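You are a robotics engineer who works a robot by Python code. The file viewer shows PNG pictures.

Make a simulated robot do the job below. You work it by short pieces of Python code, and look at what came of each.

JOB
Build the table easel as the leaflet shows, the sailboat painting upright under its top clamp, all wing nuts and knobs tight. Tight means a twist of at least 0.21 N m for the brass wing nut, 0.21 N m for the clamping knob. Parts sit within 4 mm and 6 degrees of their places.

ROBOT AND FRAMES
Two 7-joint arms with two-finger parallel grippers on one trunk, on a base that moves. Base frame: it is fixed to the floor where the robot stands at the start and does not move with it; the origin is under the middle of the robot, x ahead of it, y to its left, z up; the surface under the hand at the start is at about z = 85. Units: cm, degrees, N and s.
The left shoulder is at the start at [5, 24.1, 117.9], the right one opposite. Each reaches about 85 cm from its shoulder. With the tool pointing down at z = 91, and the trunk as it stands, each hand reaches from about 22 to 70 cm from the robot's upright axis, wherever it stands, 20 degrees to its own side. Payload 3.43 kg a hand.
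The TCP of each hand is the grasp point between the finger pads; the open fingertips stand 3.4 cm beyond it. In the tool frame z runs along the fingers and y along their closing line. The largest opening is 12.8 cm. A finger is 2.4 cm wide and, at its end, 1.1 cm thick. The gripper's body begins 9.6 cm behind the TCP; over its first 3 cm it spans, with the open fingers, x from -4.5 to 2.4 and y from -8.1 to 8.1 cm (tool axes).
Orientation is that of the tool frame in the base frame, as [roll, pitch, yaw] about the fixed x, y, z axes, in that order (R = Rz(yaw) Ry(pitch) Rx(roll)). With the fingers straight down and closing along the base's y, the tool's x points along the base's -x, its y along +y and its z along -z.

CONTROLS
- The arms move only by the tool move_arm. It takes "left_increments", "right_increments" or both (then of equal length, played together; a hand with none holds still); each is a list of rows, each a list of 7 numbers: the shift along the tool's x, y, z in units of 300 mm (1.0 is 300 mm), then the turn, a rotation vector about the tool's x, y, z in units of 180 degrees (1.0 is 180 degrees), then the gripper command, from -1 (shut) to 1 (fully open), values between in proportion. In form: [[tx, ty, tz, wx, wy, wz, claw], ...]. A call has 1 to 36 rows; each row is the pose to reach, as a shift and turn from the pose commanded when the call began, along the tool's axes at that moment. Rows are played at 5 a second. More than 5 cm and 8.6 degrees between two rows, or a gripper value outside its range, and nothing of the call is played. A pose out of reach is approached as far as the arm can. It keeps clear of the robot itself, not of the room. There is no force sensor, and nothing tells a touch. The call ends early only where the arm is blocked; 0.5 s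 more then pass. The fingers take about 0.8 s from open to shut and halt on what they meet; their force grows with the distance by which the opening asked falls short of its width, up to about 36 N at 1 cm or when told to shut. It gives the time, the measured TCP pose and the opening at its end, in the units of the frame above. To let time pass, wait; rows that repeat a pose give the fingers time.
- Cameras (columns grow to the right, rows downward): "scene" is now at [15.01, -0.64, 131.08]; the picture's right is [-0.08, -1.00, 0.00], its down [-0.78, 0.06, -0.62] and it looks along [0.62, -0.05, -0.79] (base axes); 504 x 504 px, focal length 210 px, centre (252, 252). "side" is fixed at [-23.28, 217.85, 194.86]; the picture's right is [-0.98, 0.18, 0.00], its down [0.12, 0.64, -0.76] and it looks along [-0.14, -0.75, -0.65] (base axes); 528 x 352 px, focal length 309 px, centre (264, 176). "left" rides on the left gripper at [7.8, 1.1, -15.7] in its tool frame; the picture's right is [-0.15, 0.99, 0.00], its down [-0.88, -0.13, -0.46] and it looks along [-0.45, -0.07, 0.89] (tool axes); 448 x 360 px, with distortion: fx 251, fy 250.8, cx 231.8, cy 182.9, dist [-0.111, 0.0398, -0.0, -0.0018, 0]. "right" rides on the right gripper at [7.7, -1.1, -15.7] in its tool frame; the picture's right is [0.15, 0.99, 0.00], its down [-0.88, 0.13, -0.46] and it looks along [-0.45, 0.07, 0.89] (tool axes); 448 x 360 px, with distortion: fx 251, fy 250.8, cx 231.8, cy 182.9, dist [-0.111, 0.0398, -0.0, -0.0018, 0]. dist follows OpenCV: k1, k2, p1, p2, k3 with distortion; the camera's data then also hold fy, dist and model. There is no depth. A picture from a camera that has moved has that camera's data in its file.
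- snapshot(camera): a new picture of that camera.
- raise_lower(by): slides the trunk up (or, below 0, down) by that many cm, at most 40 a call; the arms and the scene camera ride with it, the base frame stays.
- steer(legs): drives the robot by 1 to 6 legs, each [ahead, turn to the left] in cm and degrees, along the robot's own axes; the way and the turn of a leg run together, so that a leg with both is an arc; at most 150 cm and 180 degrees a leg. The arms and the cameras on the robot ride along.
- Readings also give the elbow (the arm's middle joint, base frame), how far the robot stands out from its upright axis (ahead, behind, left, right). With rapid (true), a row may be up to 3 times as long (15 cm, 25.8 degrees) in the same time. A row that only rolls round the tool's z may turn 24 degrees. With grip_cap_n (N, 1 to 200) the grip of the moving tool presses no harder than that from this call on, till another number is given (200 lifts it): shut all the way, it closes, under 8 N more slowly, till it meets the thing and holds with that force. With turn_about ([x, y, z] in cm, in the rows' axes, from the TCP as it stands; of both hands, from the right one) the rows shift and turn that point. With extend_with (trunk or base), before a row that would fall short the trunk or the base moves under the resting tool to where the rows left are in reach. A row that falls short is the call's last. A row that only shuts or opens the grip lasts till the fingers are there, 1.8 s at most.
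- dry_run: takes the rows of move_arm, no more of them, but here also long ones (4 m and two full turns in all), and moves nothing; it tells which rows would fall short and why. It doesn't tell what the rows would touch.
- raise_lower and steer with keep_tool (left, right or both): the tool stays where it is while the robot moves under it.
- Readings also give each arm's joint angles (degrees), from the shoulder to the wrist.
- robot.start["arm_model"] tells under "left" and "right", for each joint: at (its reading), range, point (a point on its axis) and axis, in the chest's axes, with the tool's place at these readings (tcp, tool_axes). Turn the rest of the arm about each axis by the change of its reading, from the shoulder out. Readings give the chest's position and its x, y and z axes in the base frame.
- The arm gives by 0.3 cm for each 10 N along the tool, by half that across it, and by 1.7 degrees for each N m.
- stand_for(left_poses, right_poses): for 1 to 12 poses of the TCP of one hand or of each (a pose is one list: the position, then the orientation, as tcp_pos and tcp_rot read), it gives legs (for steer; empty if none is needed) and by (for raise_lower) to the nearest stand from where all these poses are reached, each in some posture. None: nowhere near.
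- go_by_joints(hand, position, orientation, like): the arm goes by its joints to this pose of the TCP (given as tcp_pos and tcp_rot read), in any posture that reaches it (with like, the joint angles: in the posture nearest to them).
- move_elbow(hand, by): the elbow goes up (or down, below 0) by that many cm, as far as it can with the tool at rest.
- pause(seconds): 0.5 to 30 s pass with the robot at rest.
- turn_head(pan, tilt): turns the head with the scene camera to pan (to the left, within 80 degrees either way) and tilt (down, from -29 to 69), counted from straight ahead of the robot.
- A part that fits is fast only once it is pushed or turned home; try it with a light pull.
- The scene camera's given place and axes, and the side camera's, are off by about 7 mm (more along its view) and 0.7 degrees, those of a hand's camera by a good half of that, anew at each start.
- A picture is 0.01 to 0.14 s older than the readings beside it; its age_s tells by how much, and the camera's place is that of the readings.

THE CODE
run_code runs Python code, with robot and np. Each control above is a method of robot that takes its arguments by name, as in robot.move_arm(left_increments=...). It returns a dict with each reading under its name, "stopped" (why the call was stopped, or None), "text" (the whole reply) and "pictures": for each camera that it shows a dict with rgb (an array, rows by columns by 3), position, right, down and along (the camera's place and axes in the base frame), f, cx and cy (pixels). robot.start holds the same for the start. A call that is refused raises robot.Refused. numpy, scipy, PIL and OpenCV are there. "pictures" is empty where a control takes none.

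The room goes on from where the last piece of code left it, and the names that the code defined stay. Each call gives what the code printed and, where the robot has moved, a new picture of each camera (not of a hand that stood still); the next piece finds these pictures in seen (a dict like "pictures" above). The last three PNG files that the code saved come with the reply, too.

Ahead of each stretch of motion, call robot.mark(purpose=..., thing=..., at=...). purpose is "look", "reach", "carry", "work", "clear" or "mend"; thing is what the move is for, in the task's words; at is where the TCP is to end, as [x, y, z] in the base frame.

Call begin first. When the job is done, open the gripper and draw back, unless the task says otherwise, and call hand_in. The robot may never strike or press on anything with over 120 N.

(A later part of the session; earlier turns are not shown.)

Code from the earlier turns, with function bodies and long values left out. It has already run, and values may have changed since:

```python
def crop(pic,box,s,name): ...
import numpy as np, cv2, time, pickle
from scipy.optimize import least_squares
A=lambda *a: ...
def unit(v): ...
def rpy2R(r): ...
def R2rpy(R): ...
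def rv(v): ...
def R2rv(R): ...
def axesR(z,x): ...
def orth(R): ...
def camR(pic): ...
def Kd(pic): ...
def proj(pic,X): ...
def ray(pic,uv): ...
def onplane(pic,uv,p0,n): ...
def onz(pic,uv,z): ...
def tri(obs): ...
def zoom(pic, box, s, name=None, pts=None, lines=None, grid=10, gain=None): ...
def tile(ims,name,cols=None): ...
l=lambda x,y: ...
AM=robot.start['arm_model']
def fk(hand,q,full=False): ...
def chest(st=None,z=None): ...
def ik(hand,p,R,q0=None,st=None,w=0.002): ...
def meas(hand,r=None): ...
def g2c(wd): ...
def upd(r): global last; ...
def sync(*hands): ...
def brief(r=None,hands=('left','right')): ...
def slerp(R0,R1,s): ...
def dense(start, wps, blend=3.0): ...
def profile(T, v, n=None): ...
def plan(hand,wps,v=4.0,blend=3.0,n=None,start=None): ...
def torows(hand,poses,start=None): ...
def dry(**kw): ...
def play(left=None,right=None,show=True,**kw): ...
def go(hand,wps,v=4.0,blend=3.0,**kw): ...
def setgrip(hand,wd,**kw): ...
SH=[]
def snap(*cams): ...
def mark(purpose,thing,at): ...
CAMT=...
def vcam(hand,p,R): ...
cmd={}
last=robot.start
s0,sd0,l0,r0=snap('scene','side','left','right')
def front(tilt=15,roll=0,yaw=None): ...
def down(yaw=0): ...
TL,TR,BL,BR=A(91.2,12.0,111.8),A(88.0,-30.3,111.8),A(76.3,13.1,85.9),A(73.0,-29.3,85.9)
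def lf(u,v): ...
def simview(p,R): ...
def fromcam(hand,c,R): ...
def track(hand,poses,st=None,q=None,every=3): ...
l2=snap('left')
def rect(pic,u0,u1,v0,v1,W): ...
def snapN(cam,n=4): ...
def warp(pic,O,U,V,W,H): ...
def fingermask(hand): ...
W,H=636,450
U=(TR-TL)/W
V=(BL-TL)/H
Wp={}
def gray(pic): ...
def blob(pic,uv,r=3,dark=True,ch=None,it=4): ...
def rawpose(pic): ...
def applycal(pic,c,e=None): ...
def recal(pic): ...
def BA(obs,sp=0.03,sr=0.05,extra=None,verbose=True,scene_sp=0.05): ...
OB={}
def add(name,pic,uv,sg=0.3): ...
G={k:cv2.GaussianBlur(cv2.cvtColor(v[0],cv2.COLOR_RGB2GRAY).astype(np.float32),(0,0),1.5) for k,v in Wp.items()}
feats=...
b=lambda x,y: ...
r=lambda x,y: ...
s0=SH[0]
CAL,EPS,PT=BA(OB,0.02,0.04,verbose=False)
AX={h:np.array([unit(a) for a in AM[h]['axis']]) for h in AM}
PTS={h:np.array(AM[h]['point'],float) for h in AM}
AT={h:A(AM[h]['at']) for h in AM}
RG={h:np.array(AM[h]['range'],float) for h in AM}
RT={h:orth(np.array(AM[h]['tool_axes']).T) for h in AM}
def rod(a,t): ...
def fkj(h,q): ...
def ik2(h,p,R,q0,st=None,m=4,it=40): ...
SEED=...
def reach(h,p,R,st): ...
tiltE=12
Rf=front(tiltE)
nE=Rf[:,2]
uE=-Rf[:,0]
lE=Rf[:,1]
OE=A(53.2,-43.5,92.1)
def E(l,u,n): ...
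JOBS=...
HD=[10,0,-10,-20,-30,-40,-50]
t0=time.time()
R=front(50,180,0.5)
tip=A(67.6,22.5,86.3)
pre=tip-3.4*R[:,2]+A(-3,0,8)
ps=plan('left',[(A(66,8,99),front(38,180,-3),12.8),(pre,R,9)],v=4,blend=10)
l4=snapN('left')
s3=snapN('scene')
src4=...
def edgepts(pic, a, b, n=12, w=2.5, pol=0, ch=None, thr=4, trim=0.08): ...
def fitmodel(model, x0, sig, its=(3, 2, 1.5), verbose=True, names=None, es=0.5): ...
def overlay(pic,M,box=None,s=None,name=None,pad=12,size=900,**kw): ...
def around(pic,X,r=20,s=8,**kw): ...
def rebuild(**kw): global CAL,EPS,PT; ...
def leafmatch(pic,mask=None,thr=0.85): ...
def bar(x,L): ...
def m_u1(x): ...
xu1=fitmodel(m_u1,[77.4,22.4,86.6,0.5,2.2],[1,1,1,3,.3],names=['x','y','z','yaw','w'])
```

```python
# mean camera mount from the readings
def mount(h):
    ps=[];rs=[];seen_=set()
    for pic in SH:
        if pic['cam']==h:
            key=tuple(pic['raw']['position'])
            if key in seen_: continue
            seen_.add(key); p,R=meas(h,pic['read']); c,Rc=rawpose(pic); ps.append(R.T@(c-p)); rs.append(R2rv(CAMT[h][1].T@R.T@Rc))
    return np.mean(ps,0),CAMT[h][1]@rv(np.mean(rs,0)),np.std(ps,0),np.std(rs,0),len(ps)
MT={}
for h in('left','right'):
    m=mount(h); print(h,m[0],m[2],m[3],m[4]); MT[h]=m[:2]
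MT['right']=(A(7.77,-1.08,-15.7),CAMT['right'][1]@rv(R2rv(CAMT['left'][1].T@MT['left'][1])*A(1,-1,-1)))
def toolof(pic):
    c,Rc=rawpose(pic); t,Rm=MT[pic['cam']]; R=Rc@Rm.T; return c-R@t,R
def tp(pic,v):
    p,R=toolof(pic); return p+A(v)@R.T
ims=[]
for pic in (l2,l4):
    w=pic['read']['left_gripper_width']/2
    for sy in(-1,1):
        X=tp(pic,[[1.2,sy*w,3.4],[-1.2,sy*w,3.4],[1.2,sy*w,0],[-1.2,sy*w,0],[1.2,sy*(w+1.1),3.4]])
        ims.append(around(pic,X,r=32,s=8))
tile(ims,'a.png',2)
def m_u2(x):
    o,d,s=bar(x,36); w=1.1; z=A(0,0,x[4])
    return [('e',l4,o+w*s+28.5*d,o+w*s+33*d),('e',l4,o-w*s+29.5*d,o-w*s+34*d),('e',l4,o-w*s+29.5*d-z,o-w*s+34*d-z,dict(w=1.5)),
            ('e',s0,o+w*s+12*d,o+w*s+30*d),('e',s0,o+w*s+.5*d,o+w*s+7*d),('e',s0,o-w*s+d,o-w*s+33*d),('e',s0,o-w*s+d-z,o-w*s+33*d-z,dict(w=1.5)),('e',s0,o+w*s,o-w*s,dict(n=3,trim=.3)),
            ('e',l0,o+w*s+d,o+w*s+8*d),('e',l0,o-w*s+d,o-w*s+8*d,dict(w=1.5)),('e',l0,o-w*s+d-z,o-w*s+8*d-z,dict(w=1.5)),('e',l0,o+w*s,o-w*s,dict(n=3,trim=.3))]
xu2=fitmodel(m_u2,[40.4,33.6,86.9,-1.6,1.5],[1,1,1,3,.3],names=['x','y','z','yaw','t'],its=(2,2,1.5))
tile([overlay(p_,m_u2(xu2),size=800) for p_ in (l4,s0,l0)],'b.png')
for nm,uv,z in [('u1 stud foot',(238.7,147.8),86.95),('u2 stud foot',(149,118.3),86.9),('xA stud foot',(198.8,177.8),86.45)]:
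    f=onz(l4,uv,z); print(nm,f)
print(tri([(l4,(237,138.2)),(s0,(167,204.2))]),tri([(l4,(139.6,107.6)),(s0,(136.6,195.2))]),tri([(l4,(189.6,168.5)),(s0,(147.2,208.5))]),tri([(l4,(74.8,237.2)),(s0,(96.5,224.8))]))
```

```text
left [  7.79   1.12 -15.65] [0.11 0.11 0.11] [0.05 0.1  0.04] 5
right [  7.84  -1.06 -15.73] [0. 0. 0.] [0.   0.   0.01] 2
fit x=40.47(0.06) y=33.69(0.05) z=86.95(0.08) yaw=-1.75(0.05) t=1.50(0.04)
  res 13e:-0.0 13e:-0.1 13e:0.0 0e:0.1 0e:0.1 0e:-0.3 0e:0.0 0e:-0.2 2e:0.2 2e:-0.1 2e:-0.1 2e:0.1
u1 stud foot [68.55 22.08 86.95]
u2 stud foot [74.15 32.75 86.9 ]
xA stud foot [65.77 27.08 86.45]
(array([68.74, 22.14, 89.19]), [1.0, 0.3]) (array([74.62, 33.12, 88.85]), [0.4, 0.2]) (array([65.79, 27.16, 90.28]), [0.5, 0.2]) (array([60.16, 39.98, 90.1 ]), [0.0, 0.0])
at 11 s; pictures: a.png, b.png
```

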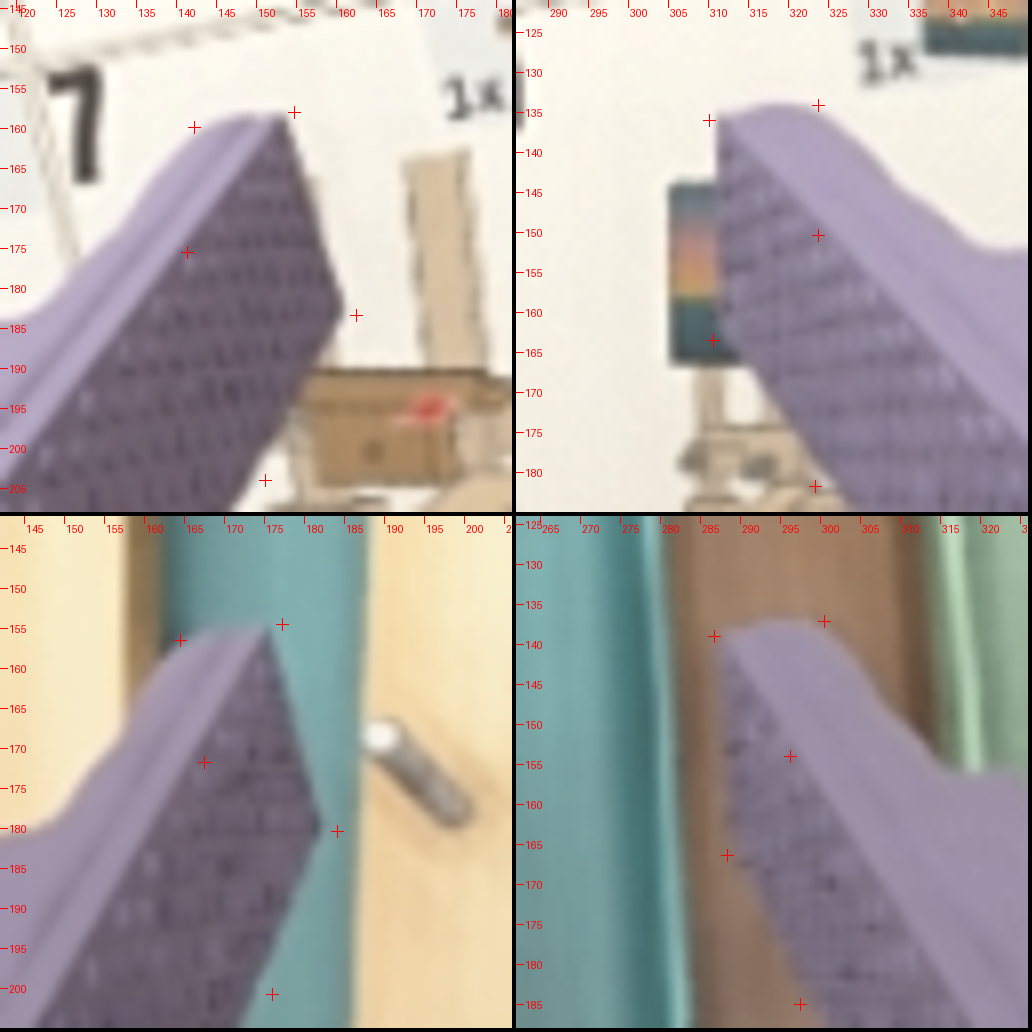

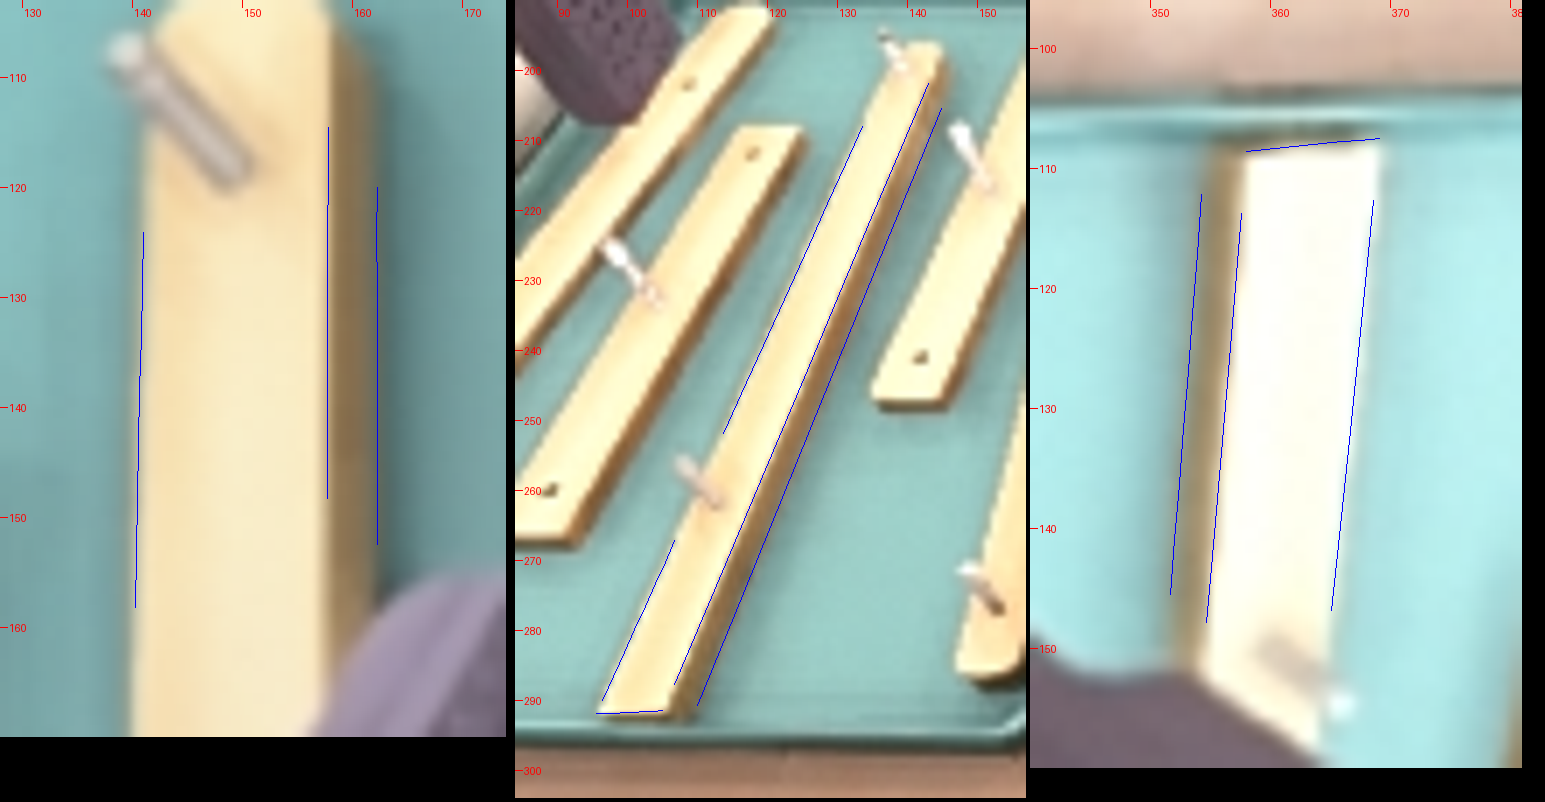

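```python
print('cam-derived minus cmd',toolof(l4)[0]-cmd['left'][0],R2rv(cmd['left'][1].T@toolof(l4)[1]))
R=front(50,180,-0.1); tip=A(67.3,22.05,86.42); g=tip-3.4*R[:,2]
mark('reach','first upright',g)
go('left',[(g+A(-0.8,0,3.5),R,3.6),(g,R,3.6)],v=2.2,blend=2)
l5=snapN('left')
print('cam-derived minus cmd',toolof(l5)[0]-cmd['left'][0],R2rv(cmd['left'][1].T@toolof(l5)[1]))
def m_u1b(x):
    o,d,s=bar(x,36); w=1.1
    return [('e',l5,o+w*s,o+w*s-8*d),('e',l5,o-w*s,o-w*s-8*d),('e',l5,o+w*s,o-w*s,dict(n=5,trim=.2))]+m_u1(np.r_[x[:4],2.2])
xu1=fitmodel(m_u1b,xu1[:4],[1,1,1,3],names=['x','y','z','yaw'])
overlay(l5,m_u1b(xu1),box=(150,20,320,250),s=4,name='a.png')
```

```text
cam-derived minus cmd [ 0.11 -0.12 -0.04] [-0.13  0.02  0.2 ]
t 12.1 stopped None base [-0.0, -0.28, 0.1] chest z 117.76
  left [65.08 21.88 89.14] [179.9, -40.1, 0.0] w 3.6 q [100.3, 35.1, -125.4, 89.5, 53.7, -42.2, -100.8] err(tool) [ 0.05  0.17 -0.11] [-0.04  0.1  -0.08]
shots [('left', 15)]
cam-derived minus cmd [-0.02 -0.15  0.07] [-0.13  0.07 -0.04]
fit x=76.99(0.06) y=22.05(0.01) z=87.04(0.07) yaw=-0.00(0.07)
  res 15e:-0.0 15e:0.0 15e:0.2 13e:0.1 13e:0.0 13e:-0.2 0e:-0.0 0e:0.2 0e:-0.1 2e:-0.0 2e:-0.2
at 12 s; pictures: scene, left, side, a.png
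```

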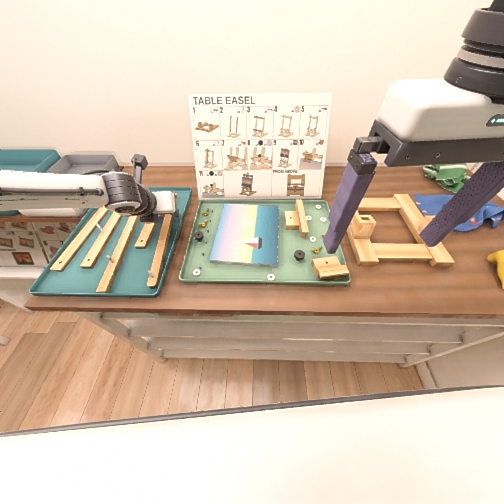

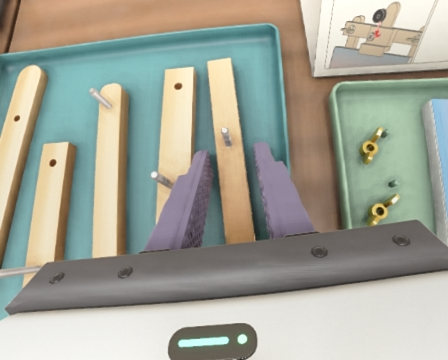

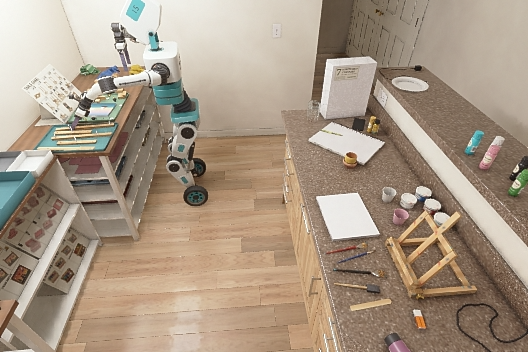

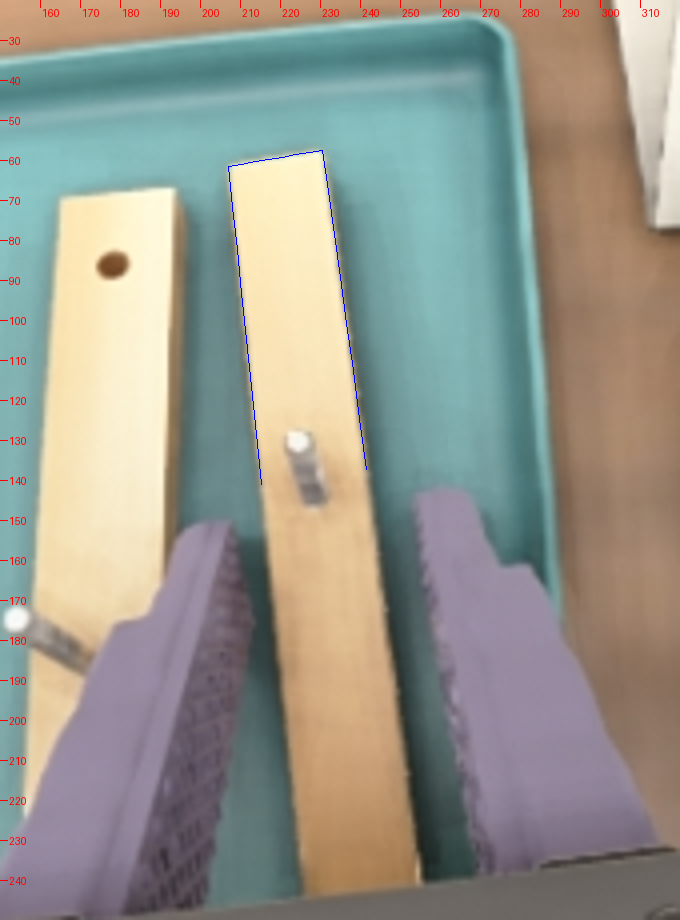

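```python
cmd['left']=(cmd['left'][0]+A(0.03,-0.12,0.02),cmd['left'][1])
setgrip('left',0)
l6=snapN('left',2)
p0,R=cmd['left']
mark('carry','first upright',p0+A(-8,-4,14))
go('left',[(p0+A(0,0,5),R),(p0+A(-8,-4,14),R)],v=3.5,blend=3)
l7=snapN('left')
tile([zoom(p_,(150,20,320,250),3.5) for p_ in (l5,l6,l7)],'a.png')
# wheels
tile([zoom(SH[1],(160,140,230,215),8),zoom(l0,(110,0,290,50),4)],'b.png')
```

```text
t 13.3 stopped None base [-0.0, -0.28, 0.1] chest z 117.76
  left [65.16 21.96 89.11] [179.9, -40.1, 0.0] w 2.09 q [100.3, 35.2, -125.4, 89.3, 53.8, -42.1, -101.0] err(tool) [ 0.05 -0.03 -0.04] [-0.04  0.1  -0.08]
shots [('left', 16)]
t 15.1 stopped None base [-0.0, -0.28, 0.1] chest z 117.92
  left [ 57.17  17.9  102.85] [179.9, -40.1, 0.0] w 2.09 q [119.1, 40.1, -120.1, 111.6, 65.7, -59.7, -99.6] err(tool) [-0.11  0.03  0.17] [-0.04  0.1  -0.08]
shots [('left', 17)]
at 15 s; pictures: scene, left, side, a.png, b.png
```

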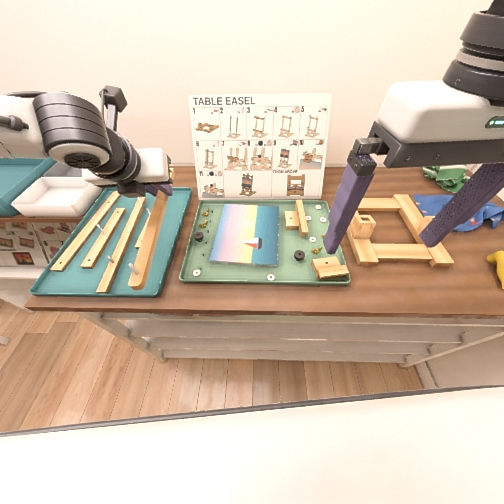

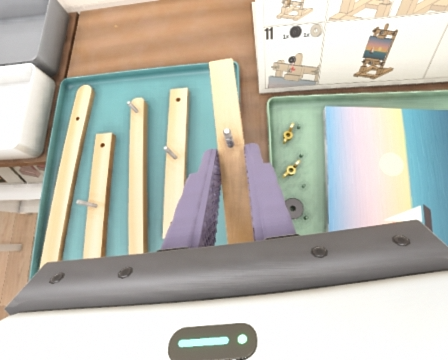

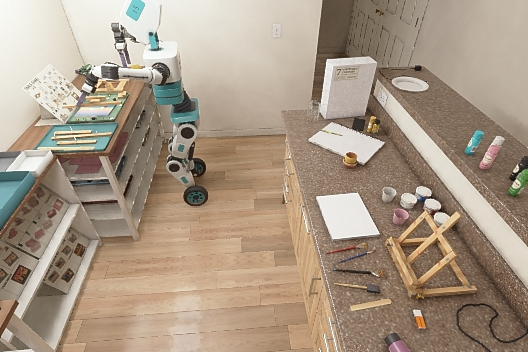

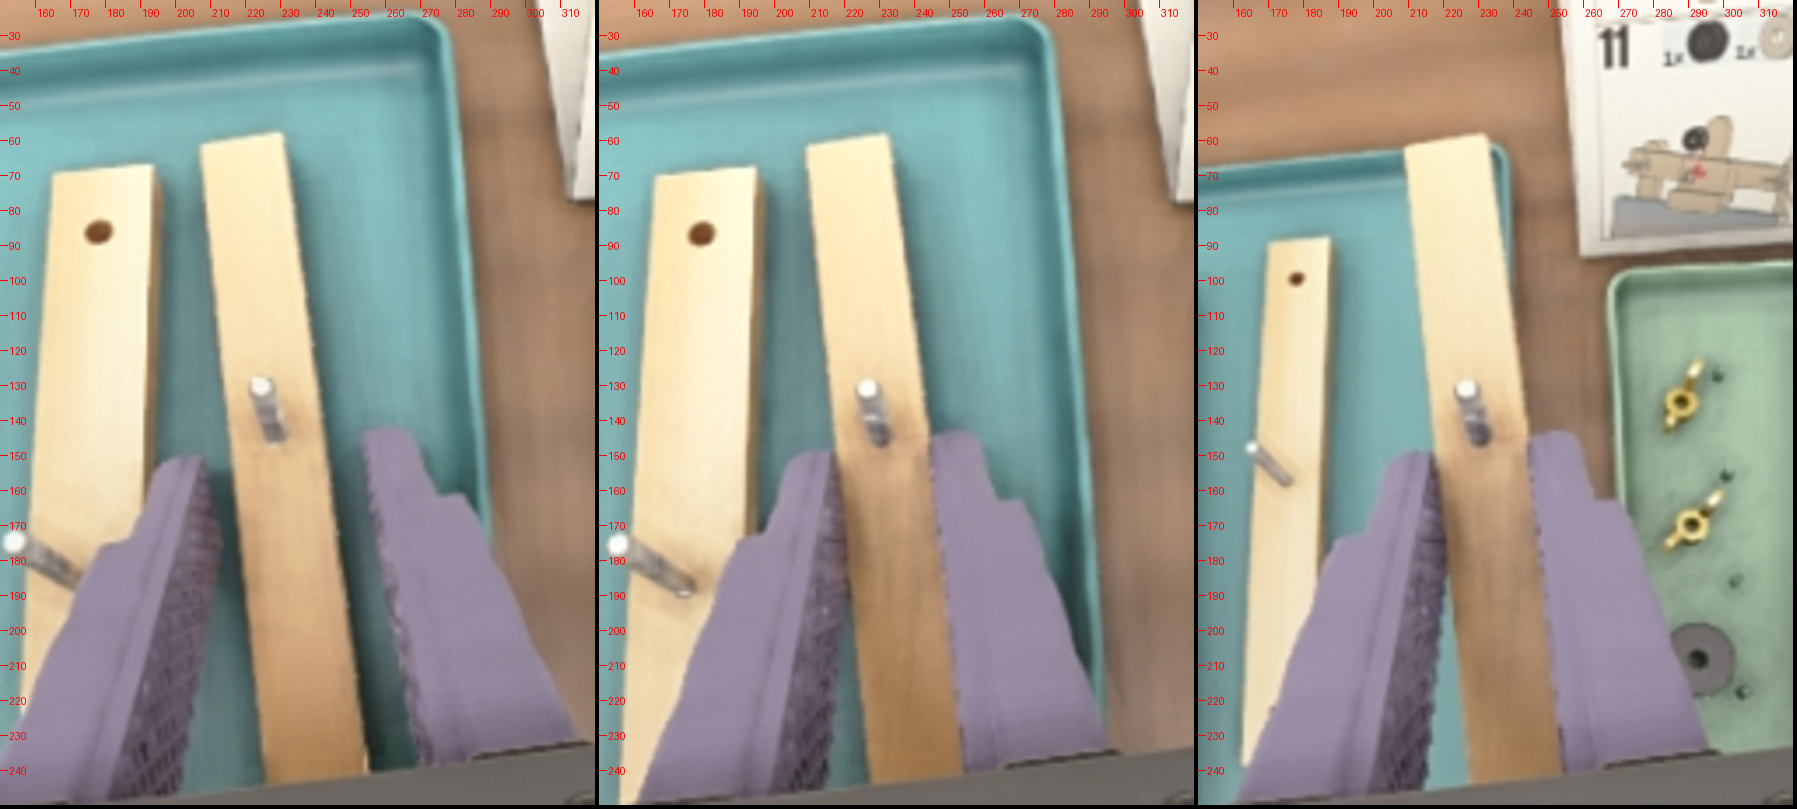

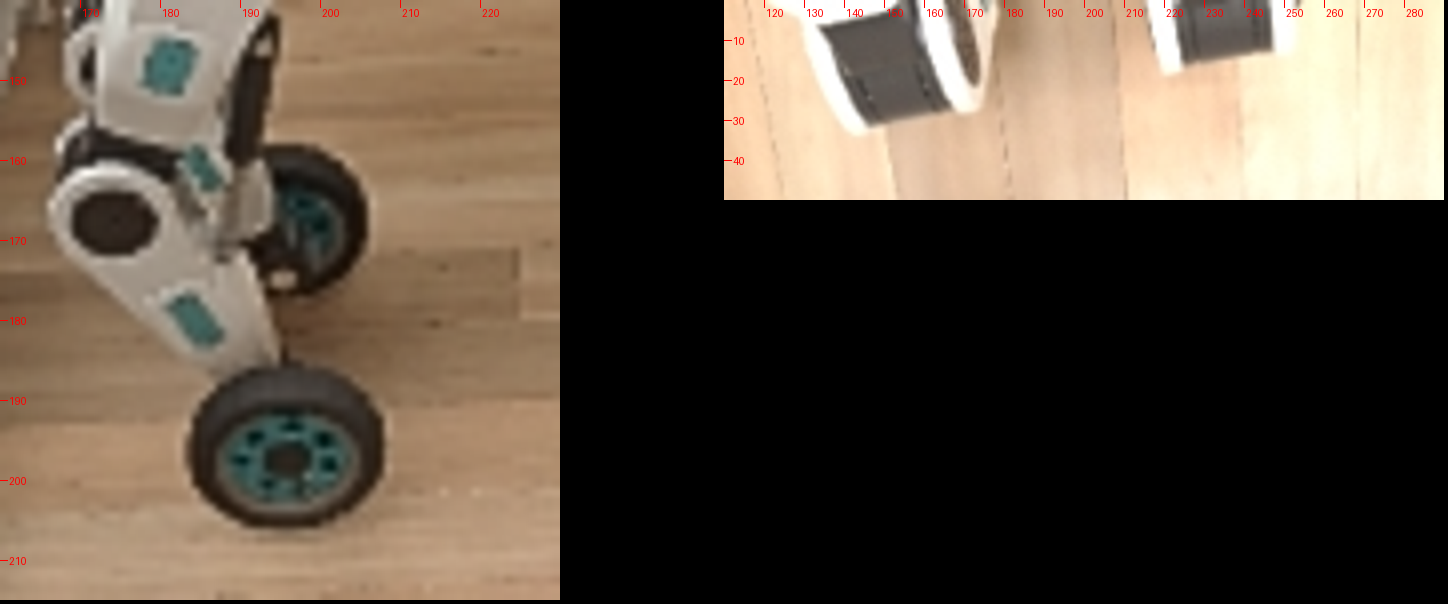

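```python
sd=SH[1]
print('hub',onz(sd,(196,197.3),10.5),onplane(sd,(196,197.3),(0,0,0),(1,0,0)),'front of tyre',onz(sd,(183.5,196),10.5))
print('right hub inner',onz(sd,(196.5,168),10.5))
print('knee',tri([(sd,(166,166)),(l0,(250,13))]))
for uv in [(40,309),(150,310),(250,311),(350,312),(480,313)]: print('edge',onz(s0,uv,85.1))
for uv in [(165,358),(400,366)]: print('foot',onz(s0,uv,0))
print('side foot',onz(sd,(137,240),0))
# in-hand pose of the upright
pl,Rl=toolof(l6); o,d,s_=bar(xu1,0)
def frame(o,ex,ez): return A(o),axesR(ez,ex)
def rel(T,F): return T[1].T@(F[0]-T[0]),T[1].T@F[1]
def comp(T,F): return T[0]+T[1]@F[0],T[1]@F[1]
def inv(T): return -T[1].T@T[0],T[1].T
def pert(F,x): return F[0]+F[1]@A(x[:3]),F[1]@rv(x[3:6])
def FP(F,v): return F[0]+A(v)@F[1].T
# upright's frame: origin at the middle of the bottom edge of its front face, x down along it, z into the face
HU=rel(toolof(l6),frame((76.99,22.05,86.98),(1,0,0),(0,0,-1))); print(HU[0],R2rv(HU[1]))
def m_held(pic,H,far=8):
    F=comp(toolof(pic),H)
    return [('e',pic,FP(F,(0,1.1,0)),FP(F,(-far,1.1,0))),('e',pic,FP(F,(0,-1.1,0)),FP(F,(-far,-1.1,0))),('e',pic,FP(F,(0,1.1,0)),FP(F,(0,-1.1,0)),dict(n=5,trim=.2))]
for p_ in (l6,l7): print(fitmodel(lambda x:m_held(p_,pert(HU,x)),np.zeros(6),[.3,.3,.02,.1,.1,1]))
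s4=snapN('scene'); zoom(s4,(110,150,200,300),7,'a.png',lines=[proj(s4,FP(comp(toolof(l7),HU),[(0,y,0),(-36,y,0)])) for y in(-1.1,1.1)])
```

```text
hub [-0.86 20.68 10.5 ] [ 0.   13.1   3.41] front of tyre [ 9.65 17.11 10.5 ]
right hub inner [ -2.03 -19.74  10.5 ]
knee (array([16.81, 17.35, 44.83]), [0.8, 2.2])
edge [38.12 47.58 85.1 ]
edge [35.79 21.9  85.1 ]
edge [33.67 -1.13 85.1 ]
edge [ 31.59 -23.85  85.1 ]
edge [ 28.98 -53.01  85.1 ]
foot [44.7  47.98  0.  ]
foot [ 30.17 -83.09   0.  ]
side foot [46.74 49.6   0.  ]
[ 7.68 -0.24  9.36] [  0.18 -40.06  -0.04]
fit 0=0.08(0.03) 1=0.21(0.02) 2=-0.00(0.02) 3=0.00(0.10) 4=-0.00(0.10) 5=0.06(0.24)
  res 16e:0.0 16e:-0.1 16e:-0.0
[ 0.08  0.21 -0.    0.   -0.    0.06]
fit 0=0.08(0.03) 1=0.21(0.02) 2=-0.00(0.02) 3=0.00(0.10) 4=-0.01(0.10) 5=0.02(0.25)
  res 17e:0.2 17e:-0.2 17e:-0.0
[ 0.08  0.21 -0.    0.   -0.01  0.02]
shots [('scene', 18)]
at 15 s; pictures: a.png
```

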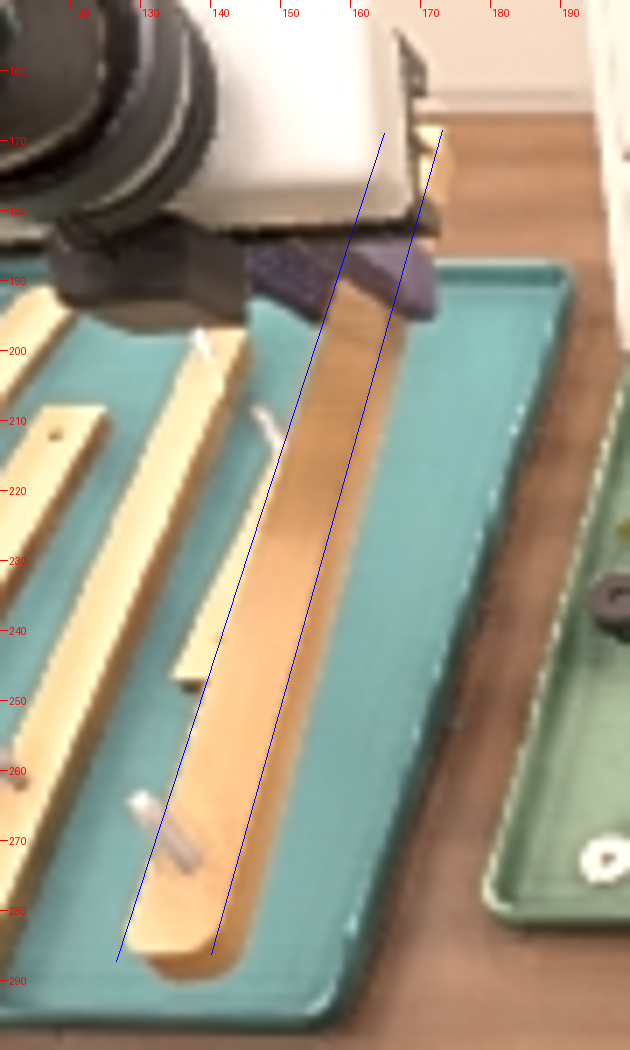

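```python
HU=pert(HU,[0.08,0.21,0,0,0,0]); print(HU[0])
print('counter',onz(sd,(283,112),90),onz(sd,(322,330),90),onz(sd,(290,200),0))
print('wall foot',onz(sd,(200,137),0),onz(sd,(280,135),0),onz(s0,(425,385),0),onz(s0,(416,365),0))
print('table right end',onz(s0,(466,166),85.1),onz(s0,(503,200),85.1),onz(sd,(145,82),85.1),onz(sd,(80,75),85.1))
print('yellow',onz(s0,(487,257),87),onz(s0,(501,288),85.5),'blue',onz(s0,(414,195),85.3),onz(s0,(460,232),85.3))
st=(5,-19.3,-30)
def uprightF(l,u): return E(l,u,-0.75),axesR(nE,-uE)
for l in (9.65,-9.65):
    for u in (5,-5):
        T=comp(uprightF(l,u),inv(HU)); print(l,u,T[0],reach('left',T[0],T[1],st))
```

```text
[ 7.74 -0.04  9.41]
counter [-71.51  30.66  90.  ] [-50.38 176.99  90.  ] [-82.14  28.31   0.  ]
wall foot [ -5.84 -90.11   0.  ] [-96.99 -77.45   0.  ] [ 20.51 -91.65   0.  ] [ 29.95 -92.17   0.  ]
table right end [ 87.65 -92.93  85.1 ] [ 66.1  -90.33  85.1 ] [ 30.61 -51.17  85.1 ] [ 89.46 -77.52  85.1 ]
yellow [ 42.51 -63.82  87.  ] [ 34.36 -62.22  85.5 ] blue [ 71.14 -61.48  85.3 ] [ 52.97 -65.33  85.3 ]
9.65 5 [ 54.66 -33.93 109.33] (array([ 100.62,   25.05,  -82.69,  109.9 ,   65.91, -109.27,  102.42]), 0.0, array([ 51.63,  -5.29, 123.48]))
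9.65 -5 [ 52.59 -33.75  99.55] (array([  86.59,   24.31,  -86.04,  115.81,   52.77, -108.98,  109.17]), 0.0, array([ 52.  ,  -5.95, 116.31]))
-9.65 5 [ 52.98 -53.16 109.33] (array([  91.66,  -13.07,  -70.85,   60.19,   42.  , -108.  ,   84.95]), 0.0, array([ 42.72, -23.45, 119.41]))
-9.65 -5 [ 50.91 -52.98  99.55] (array([  79.73,  -11.9 ,  -75.72,   67.04,   35.37, -105.58,   92.06]), 0.01, array([ 42.83, -22.86, 113.05]))
at 15 s; pictures: none, as the robot has not moved
```

```python
st=(4,-19.5,-29)
for h,nm,p,R in JOBS+[('left','w6',A(67,-26,88.7),down(-30)),('left','nutLR',E(-9.65,3.5,-8),front(12,90)),('left','nutTR',E(-9.65,29,-8),front(12,90)),('left','knobL',E(0,3.5,-11),front(12,90)),('left','knobT',E(0,29,-11),front(12,90)),('left','u2b',A(53,33.4,88.5),front(125,0,-2))]:
    print(h,nm,reach(h,p,R,st))
def drive(legs,**kw):
    x0,y0,h0=last['robot x, y, heading']; old={h:rel(chest(),cmd[h]) for h in cmd}
    r=upd(robot.steer(legs=legs,**kw))
    for h in cmd: cmd[h]=comp(chest(),old[h])
    print(r['stopped']); brief(); return r
c=A(st[:2])-A(0,-0.28); ang=np.degrees(np.arctan2(c[1],c[0])); print(ang,np.linalg.norm(c))
T=comp((A(st[0],st[1],0),rv([0,0,st[2]])),cmd['left'])
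mark('carry','first upright',T[0])
r=drive([[0,float(ang-0.1)],[float(np.linalg.norm(c)),0],[0,float(st[2]-ang)]])
print(r['text'])
```

```text
left u1pick (array([ 101.41,  117.75, -117.72,  104.69,   60.42,  -37.6 , -149.72]), 0.02, array([ 22.88,  29.9 , 114.45]))
left u2pick (array([ -8.77, 113.13, -51.57,  68.75, -41.01,  66.17, -21.1 ]), 0.0, array([ 36.69,  23.24, 128.33]))
left xApick (array([  88.53,   90.72, -100.69,   62.16,   95.74,  -79.25,   -5.09]), 0.01, array([ 36.46,  25.54, 117.49]))
left xBpick (array([  94.01,   97.59, -107.4 ,   47.8 ,   98.71,  -79.72,  -26.49]), 0.01, array([ 33.19,  27.31, 117.15]))
left mastpick (array([  79.28,   82.96, -123.64,   12.  ,  133.32,  -78.8 ,  -55.37]), 0.72, array([ 39.38,  23.4 , 115.8 ]))
left uL (array([  90.49,   21.74,  -94.73,  118.31,   43.69, -109.98,  114.04]), 0.0, array([ 50.56,  -6.72, 117.99]))
left uR (array([  78.43,  -12.88,  -80.1 ,   69.89,   24.52, -106.2 ,   93.67]), 0.0, array([ 41.36, -22.73, 112.26]))
left xlow (array([  24.87,   -9.73,  -65.23,   97.71,  -61.58, -101.77,  155.96]), 0.0, array([ 28.45, -13.51,  90.81]))
left xtop (array([ 140.69,   -7.15, -118.15,   99.81,   69.65,  -93.69, -147.64]), 0.01, array([ 34.91, -15.47, 140.93]))
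left mast (array([  28.02,  -16.7 ,  -58.11,  103.45,  -64.13, -102.15,   50.85]), 0.01, array([ 27.77, -17.15,  92.61]))
left nutLL (array([ 112.21,  -19.  , -137.32,  118.8 ,   58.88, -107.77,   76.36]), 0.0, array([ 38.41, -24.01, 127.46]))
left nutTL (array([ 131.56,   13.82, -107.07,  121.09,   57.31, -109.85,   30.12]), 0.0, array([ 43.09,  -7.25, 137.73]))
left nB (array([ 86.15,  83.15, -95.86,  83.08,  90.69, -80.3 ,  -1.09]), 0.02, array([ 39.8 ,  23.14, 117.32]))
right nutLR (array([  -5.68,  -11.21,   -6.1 ,  128.54, -160.  ,   51.87, -118.6 ]), 0.01, array([ -1.19, -37.06,  87.49]))
right nutTR (array([  74.2 ,   38.01,  -52.33,  123.7 , -147.79,   70.41,  -38.02]), 0.0, array([  9.7 , -70.63, 112.15]))
right nutLL (array([-15.25, -16.14, -42.88, 122.62, -30.51, -41.53,  94.43]), 0.0, array([ -4.04, -31.27,  89.16]))
right nutTL (array([  88.36,    6.82,  -70.18,  117.95, -160.  ,   91.95,  -18.05]), 0.01, array([ 22.93, -59.63, 117.68]))
right knobL (array([-12.8 ,  -3.67, -30.14, 134.74,  -9.27, -46.88,  88.03]), 0.01, array([ -6.38, -37.9 ,  87.42]))
right w6 (array([  85.24,  -19.  ,  -98.09,   40.74,  -90.18,   62.61, -147.58]), 9.59, array([ 27.23, -46.25, 113.34]))
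right ledge (array([  93.61,  -19.  , -110.47,   72.43, -118.01,   53.6 , -168.  ]), 17.35, array([ 26.27, -46.19, 126.8 ]))
right w1 (array([  37.35,  -19.  ,  -74.77,   73.39, -122.07,   56.19,  168.  ]), 24.2, array([ 18.12, -41.27,  95.49]))
right nB (array([ 61.79, -19.  , -97.81,  43.92, -77.97,  48.68, 168.  ]), 40.52, array([ 23.02, -43.92, 101.47]))
left w6 (array([ 78.8 ,  32.45, -80.17,  65.23,  79.85, -89.42,  31.02]), 0.0, array([ 50.73,  -0.71, 112.95]))
left nutLR (array([  78.95,  -19.  , -108.98,   75.51,   16.05, -111.  ,   25.77]), 1.67, array([ 38.83, -24.81, 111.76]))
left nutTR (array([ 113.33,  -15.99,  -97.33,   72.8 ,   40.32, -108.13,   10.38]), 0.0, array([ 38.59, -23.04, 129.25]))
left knobL (array([  24.99,  -10.93,  -69.51,   99.25,  -62.67, -106.74,  -24.48]), 0.01, array([ 27.99, -14.05,  90.93]))
left knobT (array([ 129.3 ,   -3.81, -104.22,  101.35,   59.7 , -110.01,   27.33]), 0.0, array([ 39.25, -16.03, 137.03]))
left u2b (array([ 34.69,  82.63, -46.94,  42.59, -95.04, 111.  , -16.86]), 0.03, array([ 38.54,  23.86, 114.22]))
-78.2436159422082 19.6318211075794
None
t 22.4 stopped None base [3.75, -19.25, -30.1] chest z 117.84
  left [ 62.27 -32.39 102.96] [-179.9, -40.2, -30.1] w 2.09 q [118.9, 40.0, -120.0, 111.3, 65.6, -59.8, -99.6] err(tool) [ 0.11 -0.06  0.09] [ 0.19  0.21 -0.13]
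  right [ 21.58 -51.83 112.24] [180.0, -0.1, 149.8] w 12.78 q [100.0, 47.5, -62.6, 122.8, -63.5, 114.3, -97.1] err(tool) [ 0.04 -0.03 -0.11] [ 0.11  0.09 -0.06]
clock: 22.4
left_tcp_pos: [62.27, -32.39, 102.96]
left_tcp_rot: [-179.9, -40.2, -30.1]
left_gripper_width: 2.09
left_joint angles: [118.9, 40.0, -120.0, 111.3, 65.6, -59.8, -99.6]
left_elbow: [48.68, 3.84, 129.02]
right_tcp_pos: [21.58, -51.83, 112.24]
right_tcp_rot: [180.0, -0.1, 149.8]
right_gripper_width: 12.78
right_joint angles: [100.0, 47.5, -62.6, 122.8, -63.5, 114.3, -97.1]
right_elbow: [3.69, -72.14, 122.79]
trunk travel left (down, up): [-35.0, 5.1]
robot x, y, heading: [3.75, -19.25, -30.1]
stands out: [60.4, 28.0, 49.6, 52.7]
chest position: [3.7, -19.13, 117.84]
chest axes: [[0.8646, -0.5024, -0.0001], [0.5024, 0.8646, 0.0002], [0.0, -0.0002, 1.0]]
head pan, tilt: [-4.6, 51.8]
at 22 s; pictures: scene, right, left, side
```

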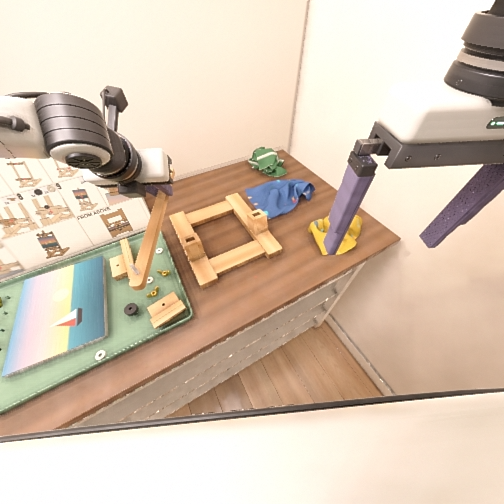

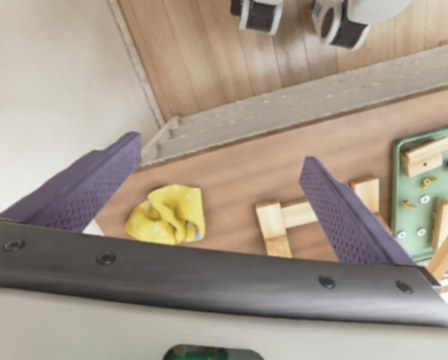

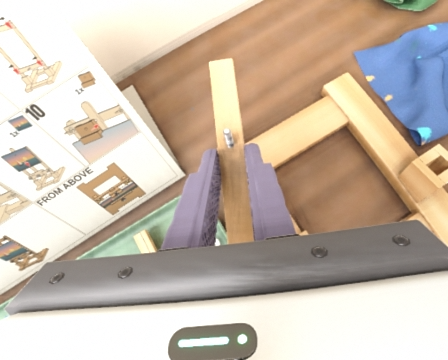

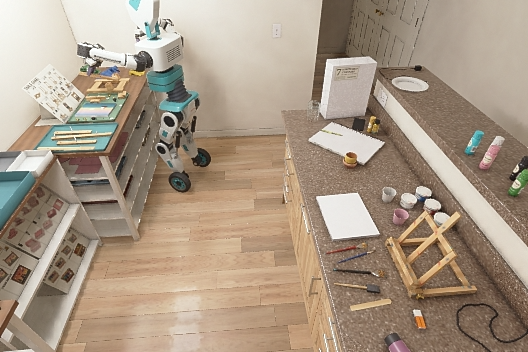

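```python
s5=snapN('scene',6); l8=snapN('left'); r2=snapN('right')
pts=np.array([PT[k] for k in ('k2','ch','lh','w2','w3','w4','w6','bFLo','bFLi','bFRi','bFRo','sockL')])
zoom(s5,(90,185,295,365),6,'a.png',pts=proj(s5,pts))
zoom(s5,(162,187,290,292),9,'b.png')
tile([zoom(l8,(240,60,448,240),4.5),zoom(r2,(245,125,448,265),4.5,pts=proj(r2,pts))],'c.png')
```

```text
shots [('scene', 19)]
shots [('left', 20)]
shots [('right', 21)]
at 22 s; pictures: a.png, b.png, c.png
```

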